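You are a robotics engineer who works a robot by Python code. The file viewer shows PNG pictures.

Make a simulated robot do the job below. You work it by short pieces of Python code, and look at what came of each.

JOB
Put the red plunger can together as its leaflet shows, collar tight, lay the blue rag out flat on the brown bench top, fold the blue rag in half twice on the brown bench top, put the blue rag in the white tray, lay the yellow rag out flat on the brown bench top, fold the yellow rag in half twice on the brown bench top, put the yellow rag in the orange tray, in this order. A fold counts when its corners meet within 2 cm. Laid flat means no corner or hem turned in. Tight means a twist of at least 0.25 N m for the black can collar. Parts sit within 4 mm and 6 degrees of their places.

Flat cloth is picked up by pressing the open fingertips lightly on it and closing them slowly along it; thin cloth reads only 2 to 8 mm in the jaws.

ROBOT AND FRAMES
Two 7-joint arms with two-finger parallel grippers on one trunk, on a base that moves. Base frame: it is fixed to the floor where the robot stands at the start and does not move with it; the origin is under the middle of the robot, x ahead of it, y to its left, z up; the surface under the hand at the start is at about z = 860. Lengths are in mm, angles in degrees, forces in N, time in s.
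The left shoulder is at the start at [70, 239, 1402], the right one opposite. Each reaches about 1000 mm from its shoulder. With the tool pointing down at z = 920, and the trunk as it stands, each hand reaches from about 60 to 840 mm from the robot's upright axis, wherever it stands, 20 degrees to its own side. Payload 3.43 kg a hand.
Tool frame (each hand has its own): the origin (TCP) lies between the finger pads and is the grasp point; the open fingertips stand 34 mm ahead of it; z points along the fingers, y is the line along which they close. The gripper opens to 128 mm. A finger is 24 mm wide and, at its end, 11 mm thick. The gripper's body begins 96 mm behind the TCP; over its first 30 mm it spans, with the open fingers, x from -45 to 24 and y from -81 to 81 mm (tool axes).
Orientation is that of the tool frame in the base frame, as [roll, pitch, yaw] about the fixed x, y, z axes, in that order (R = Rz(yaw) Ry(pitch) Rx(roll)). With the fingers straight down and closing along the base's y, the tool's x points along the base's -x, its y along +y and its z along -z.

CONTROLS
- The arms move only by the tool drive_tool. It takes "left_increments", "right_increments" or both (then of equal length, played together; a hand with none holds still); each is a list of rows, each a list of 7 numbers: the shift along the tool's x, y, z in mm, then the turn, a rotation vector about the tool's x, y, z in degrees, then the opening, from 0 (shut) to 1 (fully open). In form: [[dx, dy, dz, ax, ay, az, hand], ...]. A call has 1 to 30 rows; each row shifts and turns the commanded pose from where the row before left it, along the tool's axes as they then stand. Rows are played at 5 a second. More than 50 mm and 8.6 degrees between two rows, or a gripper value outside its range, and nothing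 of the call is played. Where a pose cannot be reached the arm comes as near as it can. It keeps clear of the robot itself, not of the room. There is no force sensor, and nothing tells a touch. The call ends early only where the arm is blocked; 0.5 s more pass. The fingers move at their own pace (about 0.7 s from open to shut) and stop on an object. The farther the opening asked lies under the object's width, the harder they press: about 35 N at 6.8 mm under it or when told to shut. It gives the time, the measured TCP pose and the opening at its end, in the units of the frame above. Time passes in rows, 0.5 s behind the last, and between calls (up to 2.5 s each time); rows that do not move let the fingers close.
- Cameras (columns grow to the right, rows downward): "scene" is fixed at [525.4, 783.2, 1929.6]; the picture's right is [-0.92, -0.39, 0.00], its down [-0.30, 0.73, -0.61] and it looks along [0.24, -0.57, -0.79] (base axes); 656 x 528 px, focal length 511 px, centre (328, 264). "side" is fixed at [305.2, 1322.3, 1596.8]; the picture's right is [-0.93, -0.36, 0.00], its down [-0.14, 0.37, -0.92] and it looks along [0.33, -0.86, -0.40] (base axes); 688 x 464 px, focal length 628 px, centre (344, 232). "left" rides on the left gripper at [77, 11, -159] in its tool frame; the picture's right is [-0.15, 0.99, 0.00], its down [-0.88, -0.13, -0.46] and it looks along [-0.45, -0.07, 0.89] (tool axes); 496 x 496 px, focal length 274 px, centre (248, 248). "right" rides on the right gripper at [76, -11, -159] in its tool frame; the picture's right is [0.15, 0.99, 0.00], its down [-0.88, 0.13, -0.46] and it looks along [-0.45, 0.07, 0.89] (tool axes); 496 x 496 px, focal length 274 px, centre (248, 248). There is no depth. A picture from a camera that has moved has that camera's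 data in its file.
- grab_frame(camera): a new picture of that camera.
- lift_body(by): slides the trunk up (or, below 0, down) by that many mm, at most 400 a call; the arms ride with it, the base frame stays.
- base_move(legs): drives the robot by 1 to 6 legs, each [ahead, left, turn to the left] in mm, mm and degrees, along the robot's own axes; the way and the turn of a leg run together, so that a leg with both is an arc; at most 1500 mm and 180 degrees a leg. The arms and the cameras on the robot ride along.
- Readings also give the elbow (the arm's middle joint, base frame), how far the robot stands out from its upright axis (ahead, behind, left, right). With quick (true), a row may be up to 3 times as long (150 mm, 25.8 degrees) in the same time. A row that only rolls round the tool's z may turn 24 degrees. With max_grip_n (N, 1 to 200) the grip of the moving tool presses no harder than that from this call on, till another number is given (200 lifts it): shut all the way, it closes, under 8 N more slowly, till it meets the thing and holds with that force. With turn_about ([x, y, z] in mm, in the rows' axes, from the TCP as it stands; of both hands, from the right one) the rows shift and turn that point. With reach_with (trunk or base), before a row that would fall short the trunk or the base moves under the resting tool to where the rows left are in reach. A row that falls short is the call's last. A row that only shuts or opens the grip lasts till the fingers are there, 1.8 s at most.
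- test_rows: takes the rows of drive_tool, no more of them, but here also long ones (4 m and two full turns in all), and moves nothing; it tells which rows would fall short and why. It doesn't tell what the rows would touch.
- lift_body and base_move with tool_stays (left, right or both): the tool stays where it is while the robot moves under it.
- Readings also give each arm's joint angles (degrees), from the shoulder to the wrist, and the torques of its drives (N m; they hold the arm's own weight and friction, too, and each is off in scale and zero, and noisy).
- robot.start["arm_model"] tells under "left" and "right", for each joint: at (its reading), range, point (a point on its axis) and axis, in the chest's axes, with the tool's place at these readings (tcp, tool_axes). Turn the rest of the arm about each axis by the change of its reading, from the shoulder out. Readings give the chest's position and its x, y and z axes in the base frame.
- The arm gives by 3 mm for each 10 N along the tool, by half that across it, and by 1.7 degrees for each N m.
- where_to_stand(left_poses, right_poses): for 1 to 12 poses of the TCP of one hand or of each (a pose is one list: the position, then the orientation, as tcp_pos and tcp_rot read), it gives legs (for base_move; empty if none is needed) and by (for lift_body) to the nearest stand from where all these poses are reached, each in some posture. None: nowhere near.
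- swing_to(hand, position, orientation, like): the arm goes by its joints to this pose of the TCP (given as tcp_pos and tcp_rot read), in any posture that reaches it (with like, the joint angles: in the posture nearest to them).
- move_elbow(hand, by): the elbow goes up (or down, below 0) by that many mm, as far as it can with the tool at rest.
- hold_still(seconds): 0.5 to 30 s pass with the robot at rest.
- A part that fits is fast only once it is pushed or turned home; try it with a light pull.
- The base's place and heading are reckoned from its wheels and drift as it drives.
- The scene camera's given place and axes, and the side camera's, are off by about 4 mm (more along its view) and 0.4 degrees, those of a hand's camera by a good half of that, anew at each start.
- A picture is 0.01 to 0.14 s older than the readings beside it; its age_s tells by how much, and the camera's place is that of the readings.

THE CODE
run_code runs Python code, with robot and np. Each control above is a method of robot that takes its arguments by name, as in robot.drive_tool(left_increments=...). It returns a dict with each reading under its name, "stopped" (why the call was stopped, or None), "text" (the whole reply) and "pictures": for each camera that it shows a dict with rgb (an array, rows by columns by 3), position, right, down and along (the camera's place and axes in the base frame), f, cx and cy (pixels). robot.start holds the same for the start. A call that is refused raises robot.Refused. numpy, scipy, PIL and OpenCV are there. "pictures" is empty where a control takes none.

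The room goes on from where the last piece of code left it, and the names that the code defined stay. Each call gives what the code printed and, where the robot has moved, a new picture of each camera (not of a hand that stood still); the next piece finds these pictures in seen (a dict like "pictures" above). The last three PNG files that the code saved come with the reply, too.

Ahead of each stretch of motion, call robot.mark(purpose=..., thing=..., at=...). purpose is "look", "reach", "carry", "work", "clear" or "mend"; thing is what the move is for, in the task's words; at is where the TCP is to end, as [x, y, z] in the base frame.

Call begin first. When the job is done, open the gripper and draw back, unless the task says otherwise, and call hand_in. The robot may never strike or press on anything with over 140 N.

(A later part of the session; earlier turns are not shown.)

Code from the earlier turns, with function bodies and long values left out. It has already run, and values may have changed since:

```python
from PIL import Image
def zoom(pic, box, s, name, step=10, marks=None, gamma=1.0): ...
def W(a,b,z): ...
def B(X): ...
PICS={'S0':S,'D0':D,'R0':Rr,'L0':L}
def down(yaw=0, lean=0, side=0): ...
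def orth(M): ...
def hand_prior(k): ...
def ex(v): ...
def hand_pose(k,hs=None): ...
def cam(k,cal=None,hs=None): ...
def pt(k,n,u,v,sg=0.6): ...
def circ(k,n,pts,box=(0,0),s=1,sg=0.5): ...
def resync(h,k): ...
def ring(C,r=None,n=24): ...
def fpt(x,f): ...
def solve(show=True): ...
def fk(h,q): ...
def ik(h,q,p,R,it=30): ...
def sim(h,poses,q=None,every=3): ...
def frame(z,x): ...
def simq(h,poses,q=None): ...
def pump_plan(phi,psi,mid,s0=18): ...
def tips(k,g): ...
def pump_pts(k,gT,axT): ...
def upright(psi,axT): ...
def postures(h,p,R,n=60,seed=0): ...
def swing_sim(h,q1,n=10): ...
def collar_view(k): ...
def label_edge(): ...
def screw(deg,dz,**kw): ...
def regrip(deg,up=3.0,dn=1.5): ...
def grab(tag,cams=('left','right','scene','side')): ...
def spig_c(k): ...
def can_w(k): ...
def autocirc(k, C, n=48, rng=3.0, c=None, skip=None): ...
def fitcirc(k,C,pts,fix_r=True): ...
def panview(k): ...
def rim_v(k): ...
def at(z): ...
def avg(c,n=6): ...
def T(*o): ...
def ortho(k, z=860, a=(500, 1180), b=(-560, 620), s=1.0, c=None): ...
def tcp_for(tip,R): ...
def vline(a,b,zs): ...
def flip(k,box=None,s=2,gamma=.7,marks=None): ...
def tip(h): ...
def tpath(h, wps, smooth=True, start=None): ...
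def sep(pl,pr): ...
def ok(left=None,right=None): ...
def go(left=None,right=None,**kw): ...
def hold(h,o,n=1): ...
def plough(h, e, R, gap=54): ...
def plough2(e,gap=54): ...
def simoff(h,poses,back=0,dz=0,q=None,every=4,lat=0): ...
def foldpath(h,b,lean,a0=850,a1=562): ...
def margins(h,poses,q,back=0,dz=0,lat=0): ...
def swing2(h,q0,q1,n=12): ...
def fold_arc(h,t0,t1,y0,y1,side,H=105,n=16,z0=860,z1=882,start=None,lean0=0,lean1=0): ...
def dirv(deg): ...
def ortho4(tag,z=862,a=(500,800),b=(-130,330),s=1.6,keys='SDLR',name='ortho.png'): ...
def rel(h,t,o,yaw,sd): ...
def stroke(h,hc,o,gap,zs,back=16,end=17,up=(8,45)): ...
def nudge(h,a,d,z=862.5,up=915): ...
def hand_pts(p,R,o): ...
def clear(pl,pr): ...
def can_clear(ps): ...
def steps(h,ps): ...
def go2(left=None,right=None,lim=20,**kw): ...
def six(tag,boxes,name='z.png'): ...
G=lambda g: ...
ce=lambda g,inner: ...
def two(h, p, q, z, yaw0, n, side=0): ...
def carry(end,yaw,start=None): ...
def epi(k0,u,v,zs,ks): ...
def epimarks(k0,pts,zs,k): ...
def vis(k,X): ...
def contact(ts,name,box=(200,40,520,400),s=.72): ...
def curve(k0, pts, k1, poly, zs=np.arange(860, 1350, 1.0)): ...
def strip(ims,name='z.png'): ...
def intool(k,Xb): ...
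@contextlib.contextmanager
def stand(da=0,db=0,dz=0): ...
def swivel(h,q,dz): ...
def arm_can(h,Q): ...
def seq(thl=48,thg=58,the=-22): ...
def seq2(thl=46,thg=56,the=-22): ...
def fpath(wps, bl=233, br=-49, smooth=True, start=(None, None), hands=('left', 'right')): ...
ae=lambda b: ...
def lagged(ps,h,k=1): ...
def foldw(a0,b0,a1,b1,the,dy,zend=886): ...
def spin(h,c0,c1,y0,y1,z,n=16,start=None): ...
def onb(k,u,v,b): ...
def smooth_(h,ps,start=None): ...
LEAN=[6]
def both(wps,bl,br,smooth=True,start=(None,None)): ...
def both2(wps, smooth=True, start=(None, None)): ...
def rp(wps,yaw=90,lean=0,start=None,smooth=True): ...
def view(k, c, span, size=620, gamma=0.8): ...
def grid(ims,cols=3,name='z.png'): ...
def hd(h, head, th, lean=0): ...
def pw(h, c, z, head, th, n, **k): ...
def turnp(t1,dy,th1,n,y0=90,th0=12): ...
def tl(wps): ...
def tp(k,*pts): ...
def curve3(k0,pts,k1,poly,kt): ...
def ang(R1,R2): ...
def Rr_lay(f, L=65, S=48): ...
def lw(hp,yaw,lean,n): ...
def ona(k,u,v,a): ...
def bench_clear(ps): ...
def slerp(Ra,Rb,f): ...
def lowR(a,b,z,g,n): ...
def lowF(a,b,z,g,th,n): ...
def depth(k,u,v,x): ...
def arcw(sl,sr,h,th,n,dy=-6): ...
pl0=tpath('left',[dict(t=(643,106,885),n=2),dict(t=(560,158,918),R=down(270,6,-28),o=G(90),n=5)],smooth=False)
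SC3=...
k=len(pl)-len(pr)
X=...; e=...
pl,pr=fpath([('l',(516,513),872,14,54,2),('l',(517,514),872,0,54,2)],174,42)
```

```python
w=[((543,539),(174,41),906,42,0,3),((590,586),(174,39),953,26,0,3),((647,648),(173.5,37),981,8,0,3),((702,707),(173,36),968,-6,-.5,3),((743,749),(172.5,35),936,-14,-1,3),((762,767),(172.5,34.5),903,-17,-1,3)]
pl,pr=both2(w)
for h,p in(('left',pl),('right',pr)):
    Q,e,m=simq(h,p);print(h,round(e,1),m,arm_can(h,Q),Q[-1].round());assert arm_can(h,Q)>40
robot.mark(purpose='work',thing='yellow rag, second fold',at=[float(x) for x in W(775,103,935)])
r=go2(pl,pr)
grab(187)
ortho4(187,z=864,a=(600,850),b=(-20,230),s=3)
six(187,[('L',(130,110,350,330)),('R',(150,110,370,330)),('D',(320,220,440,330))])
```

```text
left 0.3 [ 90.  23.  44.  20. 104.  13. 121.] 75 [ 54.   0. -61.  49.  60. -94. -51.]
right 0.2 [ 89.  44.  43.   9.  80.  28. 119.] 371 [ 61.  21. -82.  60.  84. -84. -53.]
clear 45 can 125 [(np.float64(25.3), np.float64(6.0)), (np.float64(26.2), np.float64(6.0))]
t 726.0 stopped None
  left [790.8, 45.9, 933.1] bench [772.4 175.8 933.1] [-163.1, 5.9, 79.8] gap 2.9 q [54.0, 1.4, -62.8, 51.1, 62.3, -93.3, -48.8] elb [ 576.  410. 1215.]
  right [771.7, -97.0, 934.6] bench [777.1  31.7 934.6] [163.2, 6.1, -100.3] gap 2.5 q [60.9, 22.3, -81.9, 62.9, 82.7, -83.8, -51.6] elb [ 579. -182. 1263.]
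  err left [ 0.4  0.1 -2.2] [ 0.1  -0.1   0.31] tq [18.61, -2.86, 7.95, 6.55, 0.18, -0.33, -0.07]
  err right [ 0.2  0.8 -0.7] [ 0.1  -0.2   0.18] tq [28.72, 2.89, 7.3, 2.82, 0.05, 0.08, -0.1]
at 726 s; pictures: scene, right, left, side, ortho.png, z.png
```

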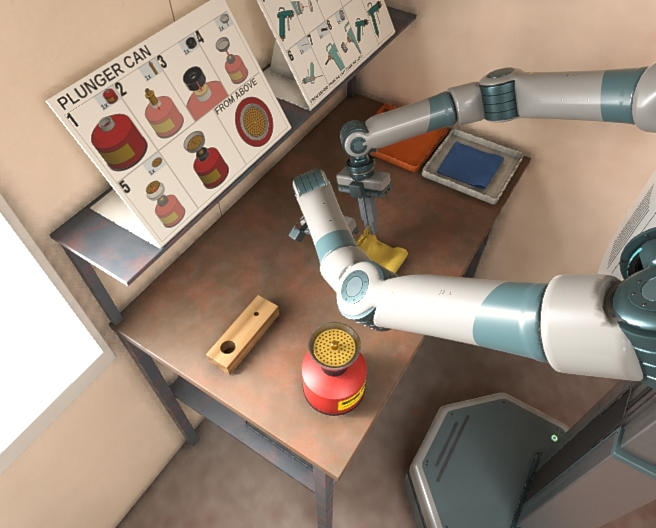

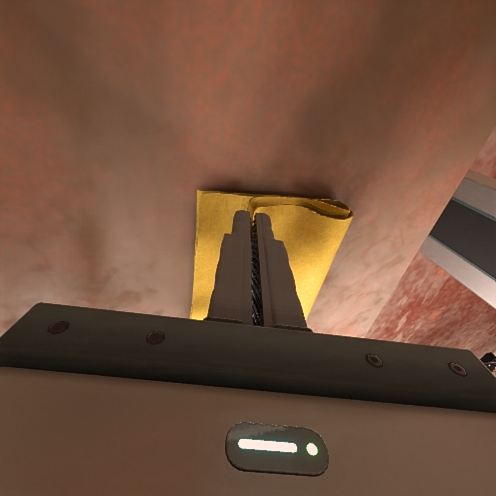

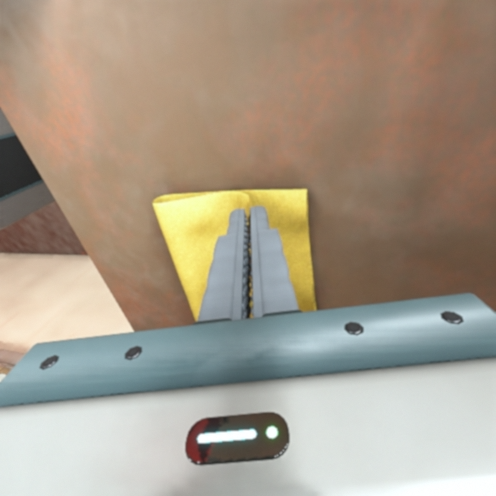

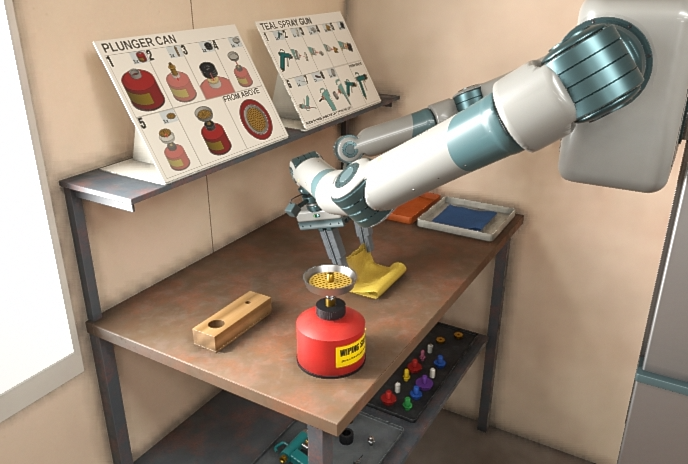

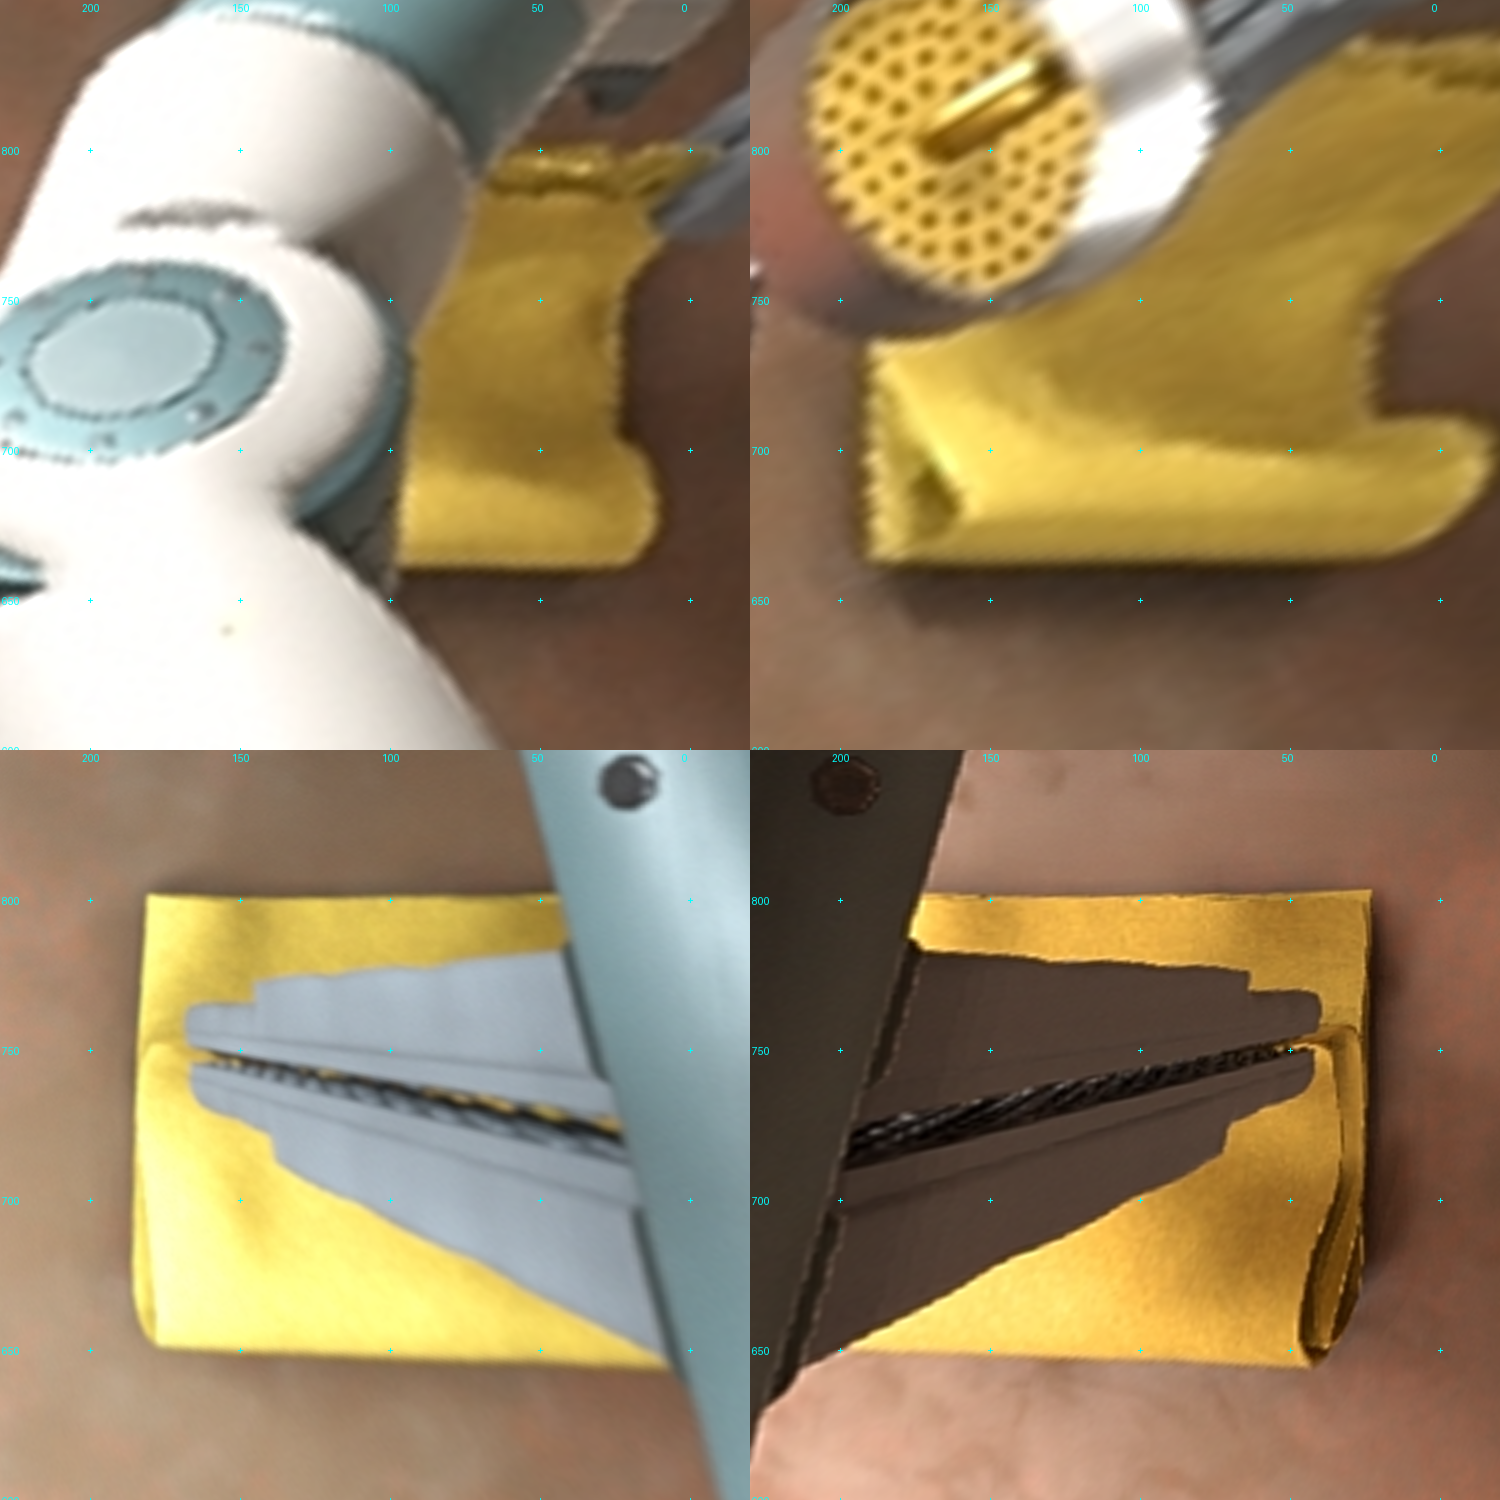

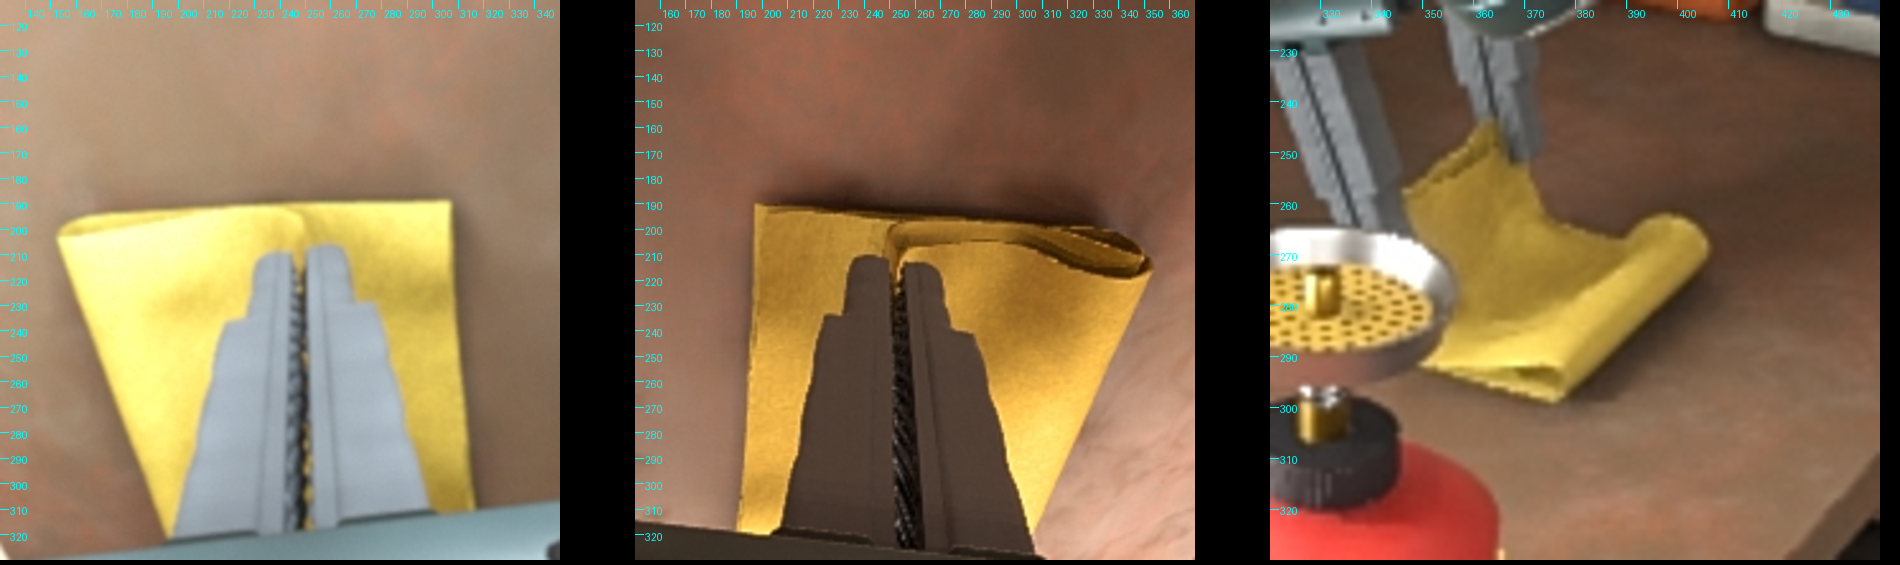

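```python
ims=[zoom(PICS['D187'],(340,235,420,310),7.5,None),zoom(PICS['R187'],(240,180,360,240),5,None),zoom(PICS['S187'],(350,220,420,285),8.5,None),zoom(PICS['D148'],(340,235,420,310),7.5,None,gamma=.6),zoom(PICS['R148'],(240,170,380,240),4.3,None,gamma=.6),zoom(PICS['D149'],(340,235,420,310),7.5,None,gamma=.6)]
o=Image.new('RGB',(1830,1130))
for i,im in enumerate(ims):o.paste(im,((i%3)*610,(i//3)*565))
o.save('z.png')
grid([ortho(k,865,a=(600,850),b=(-20,230),s=2.4) for k in('L148','R148','S149','L149','R149','S150')],3,'z2.png')
print('left edge');
for uv in[(376,298.5),(377,291.5),(367,291.5),(357,291.5),(350,292)]: print(uv,onb('D187',*uv,185))
print('right edge outer')
for uv in[(353,217),(349,219),(338,219),(325,215),(313,208),(303,205),(285,205),(265,207),(256,211)]: print(uv,onb('R187',*uv,32),onb('R187',*uv,28))
print('right edge inner')
for uv in[(350,212),(347,216),(338,215),(322,207),(308,200),(285,198),(260,198),(250,201)]: print(uv,onb('R187',*uv,26))
for uv in[(406,269),(404,264),(399,262),(394,263),(390,267),(382,266),(375,263),(371,253)]: print(uv,onb('D187',*uv,28))
```

```text
left edge
(376, 298.5) [666.3 185.  862.7]
(377, 291.5) [664.1 185.  882.2]
(367, 291.5) [690.7 185.  874.9]
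(357, 291.5) [717.8 185.  867.4]
(350, 292) [737.1 185.  860.7]
right edge outer
(353, 217) [665.7  32.  887.2] [672.8  28.  894.9]
(349, 219) [672.7  32.  891.2] [679.5  28.  898.8]
(338, 219) [684.5  32.  891.6] [690.7  28.  899.1]
(325, 215) [693.7  32.  884.6] [699.5  28.  892.4]
(313, 208) [698.8  32.  871.2] [704.5  28.  879.6]
(303, 205) [706.4  32.  865.5] [711.8  28.  874.1]
(285, 205) [725.2  32.  866.8] [729.8  28.  875.4]
(265, 207) [746.3  32.  872.2] [750.   28.  880.5]
(256, 211) [757.   32.  880.2] [760.3  28.  888.2]
right edge inner
(350, 212) [673.1  26.  889.4]
(347, 216) [681.3  26.  897.2]
(338, 215) [689.5  26.  895.7]
(322, 207) [697.   26.  881.2]
(308, 200) [704.1  26.  867.4]
(285, 198) [726.1  26.  865.2]
(260, 198) [750.6  26.  867.5]
(250, 201) [761.6  26.  874.3]
(406, 269) [660.7  28.  873.9]
(404, 264) [666.9  28.  886.6]
(399, 262) [681.1  28.  888.8]
(394, 263) [695.1  28.  882.5]
(390, 267) [706.   28.  868.2]
(382, 266) [729.2  28.  865.3]
(375, 263) [749.8  28.  868.9]
(371, 253) [762.3  28.  895. ]
at 726 s; pictures: z.png, z2.png
```

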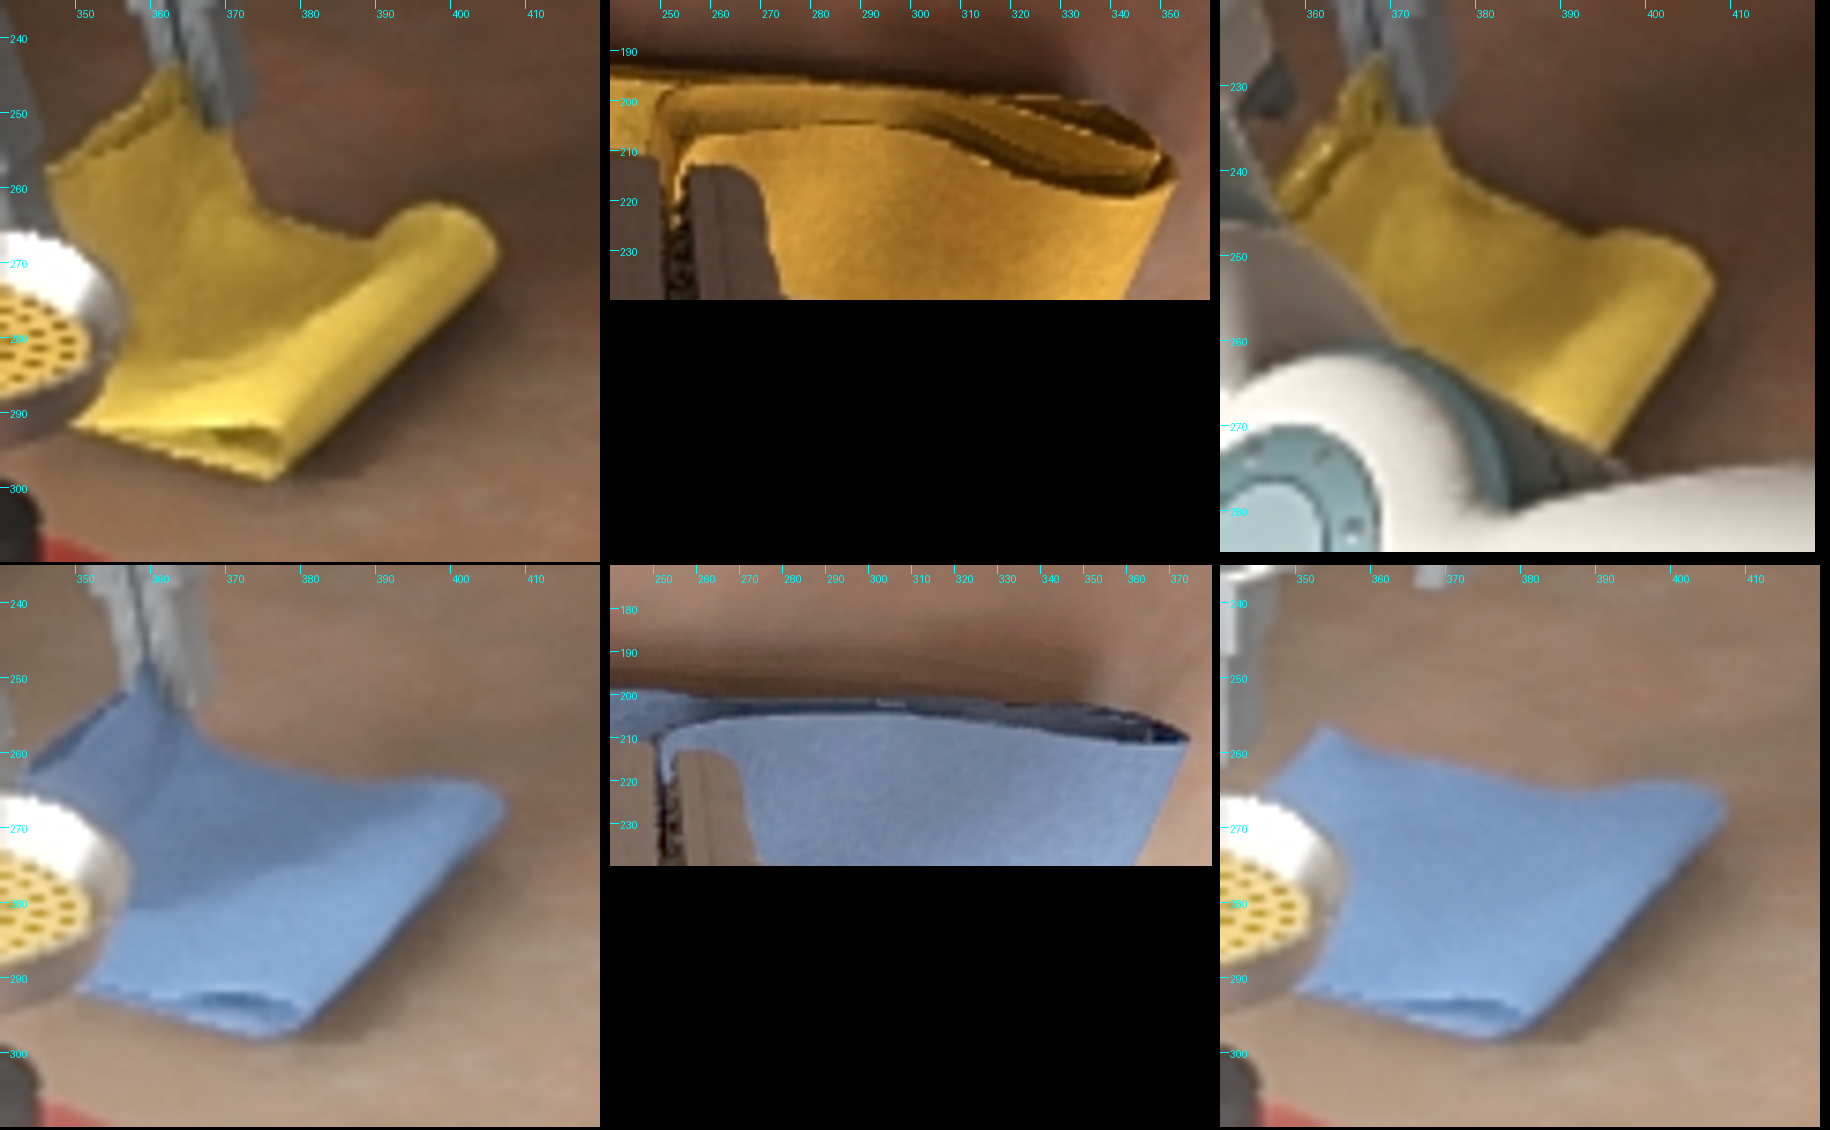

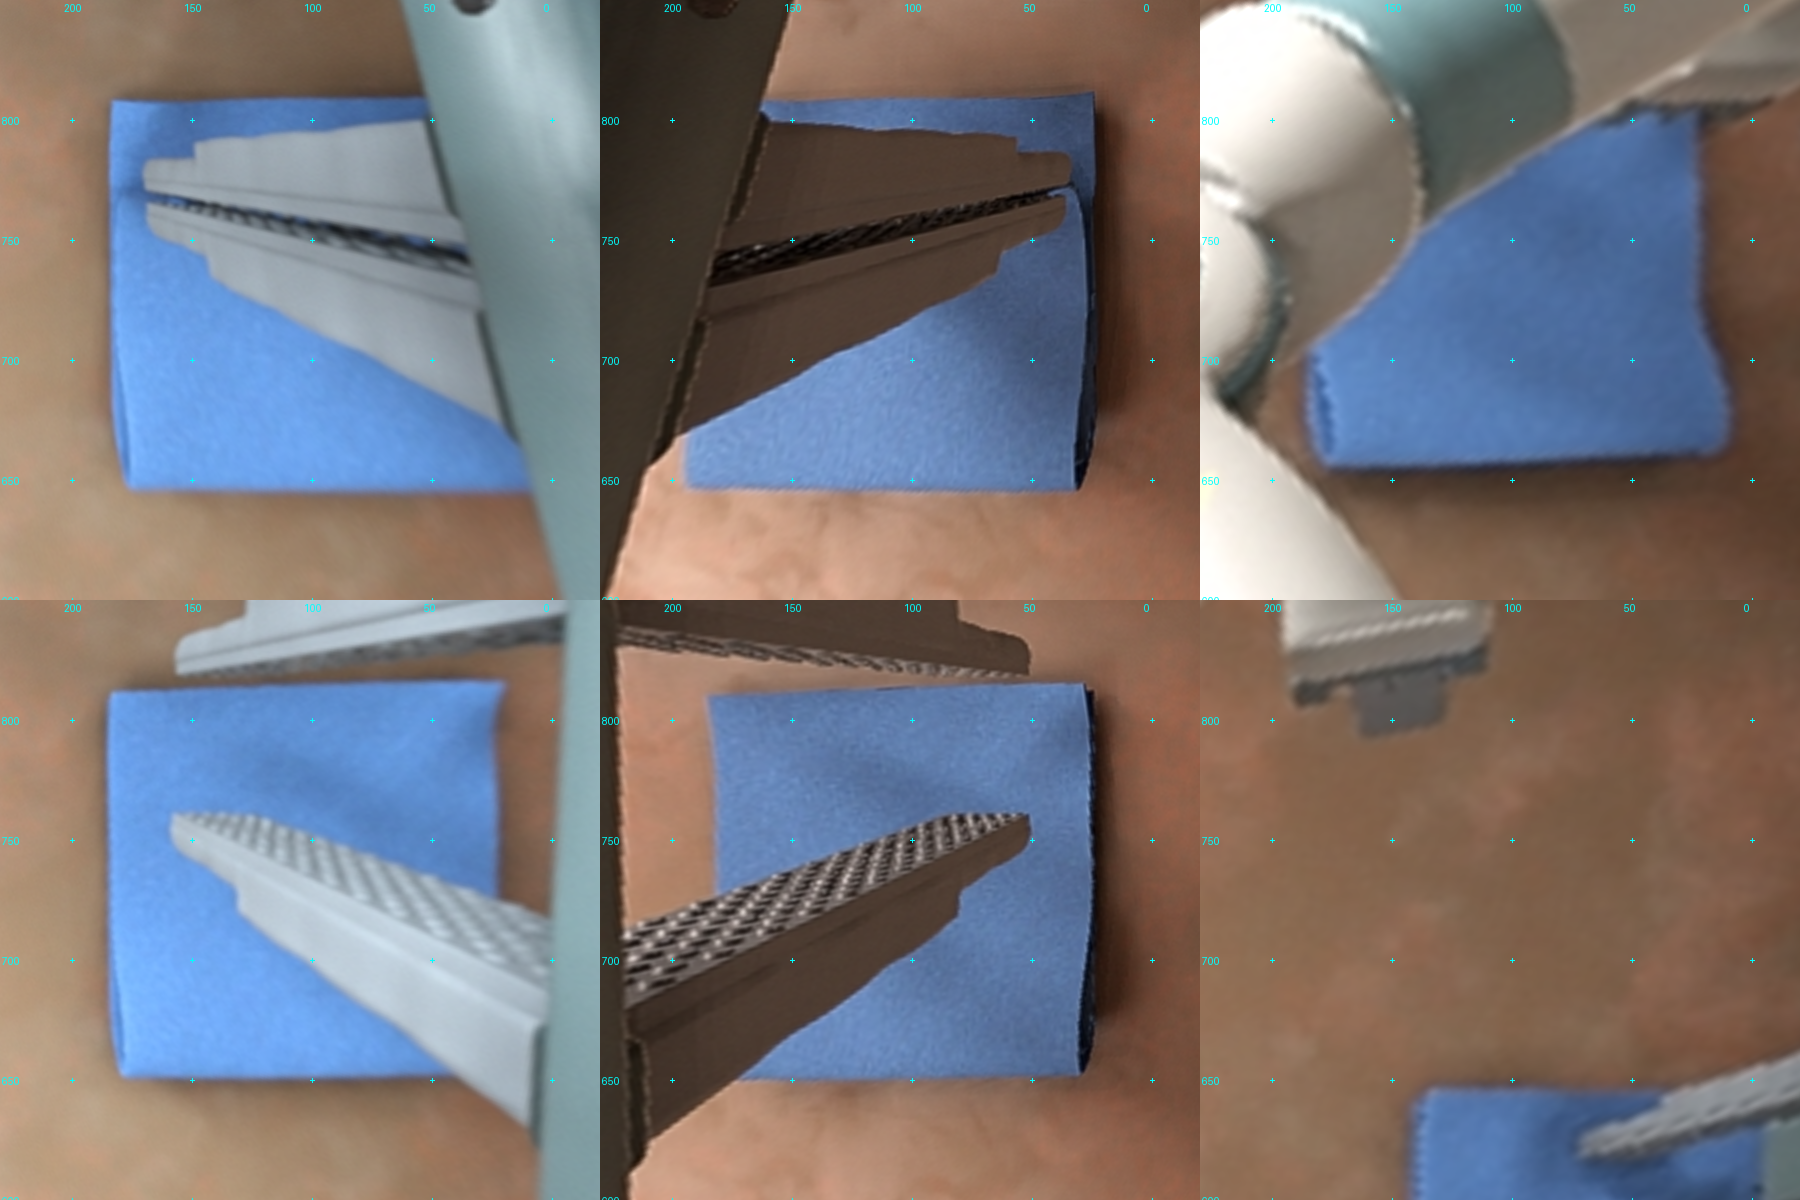

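```python
w=[((738,743),(172.5,35),935,-13,-1,2),((696,700),(173,35.5),963,-5,-.5,2),((652,654),(173.5,36),972,4,0,3)]
pl,pr=both2(w)
for h,p in(('left',pl),('right',pr)):
    Q,e,m=simq(h,p);print(h,round(e,1),m,arm_can(h,Q),Q[-1].round());assert arm_can(h,Q)>40
robot.mark(purpose='mend',thing='yellow rag, second fold: let the fold settle back',at=[float(x) for x in W(651,105,1006)])
r=go2(pl,pr)
grab(188)
ortho4(188,z=864,a=(600,850),b=(-20,230),s=3)
six(188,[('L',(130,110,400,330)),('R',(110,110,370,330)),('D',(330,210,440,320))])
```

```text
left 0.1 [111.  26.  79.  37. 102.  16. 125.] 79 [ 45.  16. -68. 107.  46. -99. -14.]
right 0.3 [109.  47.  62.  28.  82.  31. 123.] 371 [ 58.  41. -85. 116.  59. -80. -15.]
clear 66 can 121 [(np.float64(27.4), np.float64(4.0)), (np.float64(27.8), np.float64(4.0))]
t 728.1 stopped None
  left [670.7, 67.3, 1005.6] bench [ 650.4  177.1 1005.6] [176.2, 5.6, 81.0] gap 2.9 q [44.3, 15.3, -66.8, 106.7, 46.1, -100.7, -14.2] elb [ 524.  515. 1160.]
  right [648.9, -74.0, 1005.6] bench [ 652.2   34.1 1005.6] [-176.2, 5.9, -99.2] gap 2.5 q [59.4, 40.9, -85.8, 115.8, 59.9, -78.9, -15.0] elb [ 514. -306. 1281.]
  err left [ 0.8  0.  -0.1] [0.4  0.2  0.48] tq [14.92, -0.24, 10.35, 6.85, -0.11, -0.14, -0.07]
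  err right [ 0.6  1.7 -0.1] [-0.1   0.2   0.32] tq [21.79, 6.7, 8.55, 4.49, -0.25, 0.25, 0.05]
at 728 s; pictures: scene, right, left, side, ortho.png, z.png
```

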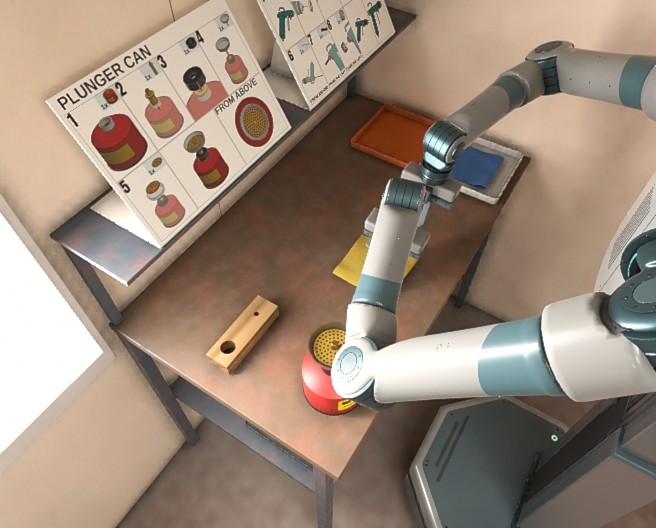

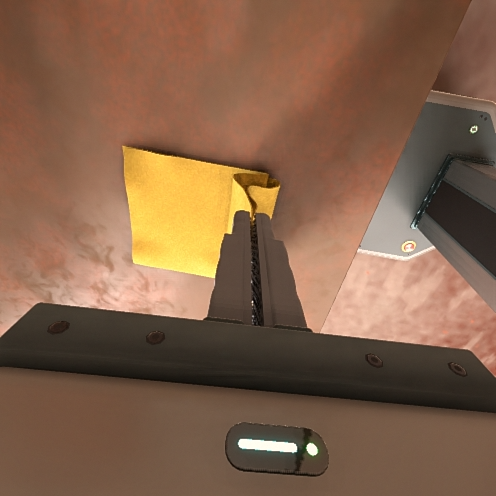

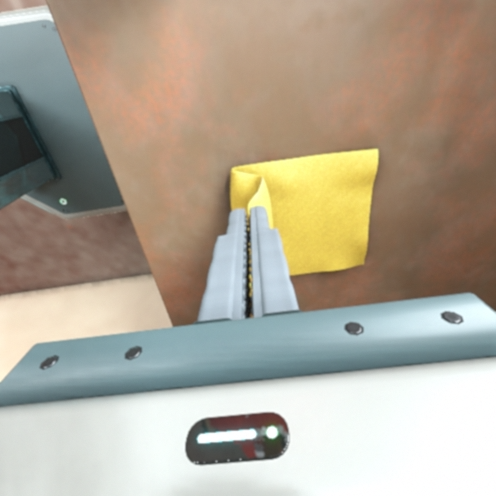

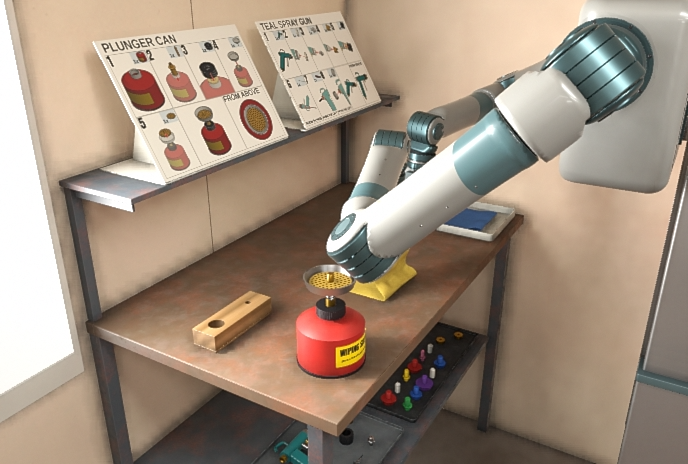

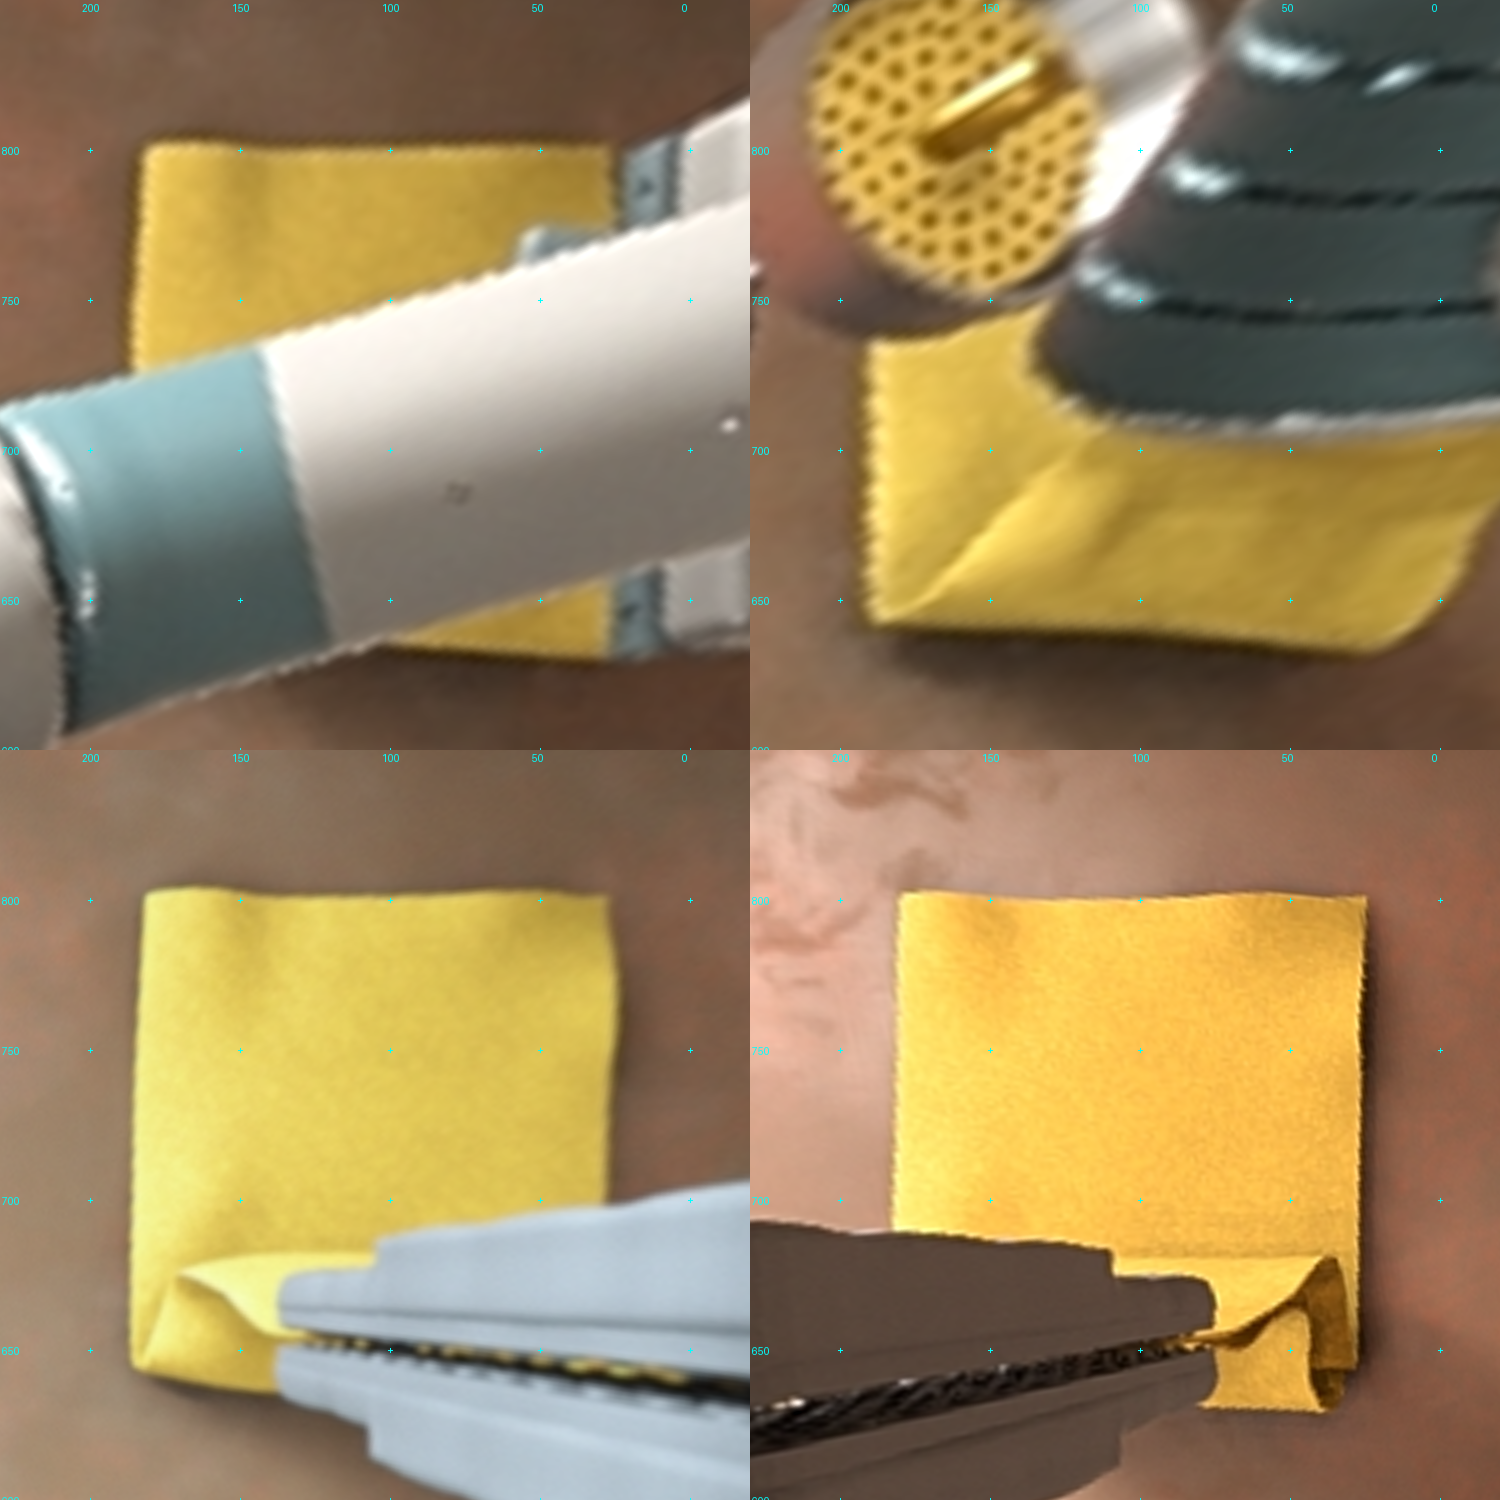

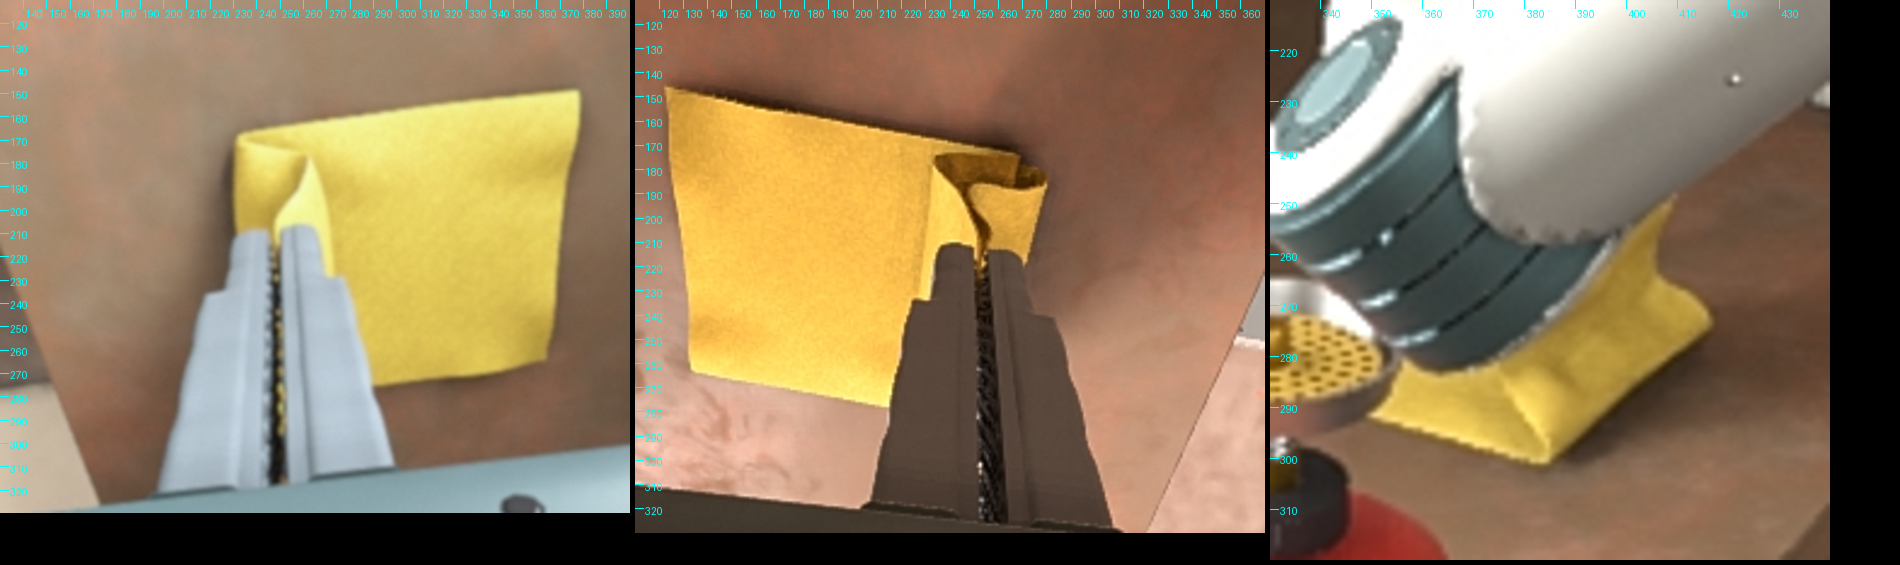

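```python
w=[((692,696),(173,35.5),961,-5,-.5,2),((732,737),(172.5,35),930,-13,-1,3),((756,761),(172.5,34.5),903,-16,-1,2),((764,769),(172.5,34.5),890,-17,-1,2)]
pl,pr=both2(w)
robot.mark(purpose='work',thing='yellow rag, second fold',at=[float(x) for x in W(777,103,922)])
r=go2(pl,pr)
grab(189)
ortho4(189,z=864,a=(600,850),b=(-20,230),s=3)
six(189,[('L',(130,110,350,330)),('R',(150,110,390,330)),('D',(320,220,440,330))])
```

```text
clear 66 can 120 [(np.float64(23.3), np.float64(4.5)), (np.float64(24.3), np.float64(4.5))]
t 730.7 stopped None
  left [794.2, 45.9, 922.2] bench [775.7 176.4 922.2] [-162.9, 5.9, 80.1] gap 2.9 q [53.8, 0.5, -62.9, 48.0, 62.0, -91.8, -50.3] elb [ 578.  405. 1214.]
  right [772.3, -96.7, 920.8] bench [777.7  32.1 920.8] [163.2, 5.9, -100.2] gap 2.5 q [60.8, 21.2, -83.2, 60.2, 83.4, -82.5, -53.0] elb [ 578. -176. 1257.]
  err left [ 1.7  0.6 -0.1] [0.1  0.1  0.59] tq [18.66, -2.74, 7.69, 6.64, 0.17, -0.4, -0.07]
  err right [-1.2  1.2 -1.5] [-0.1  -0.2   0.28] tq [28.3, 2.51, 7.01, 2.5, 0.12, -0.2, -0.06]
at 731 s; pictures: scene, right, left, side, ortho.png, z.png
```

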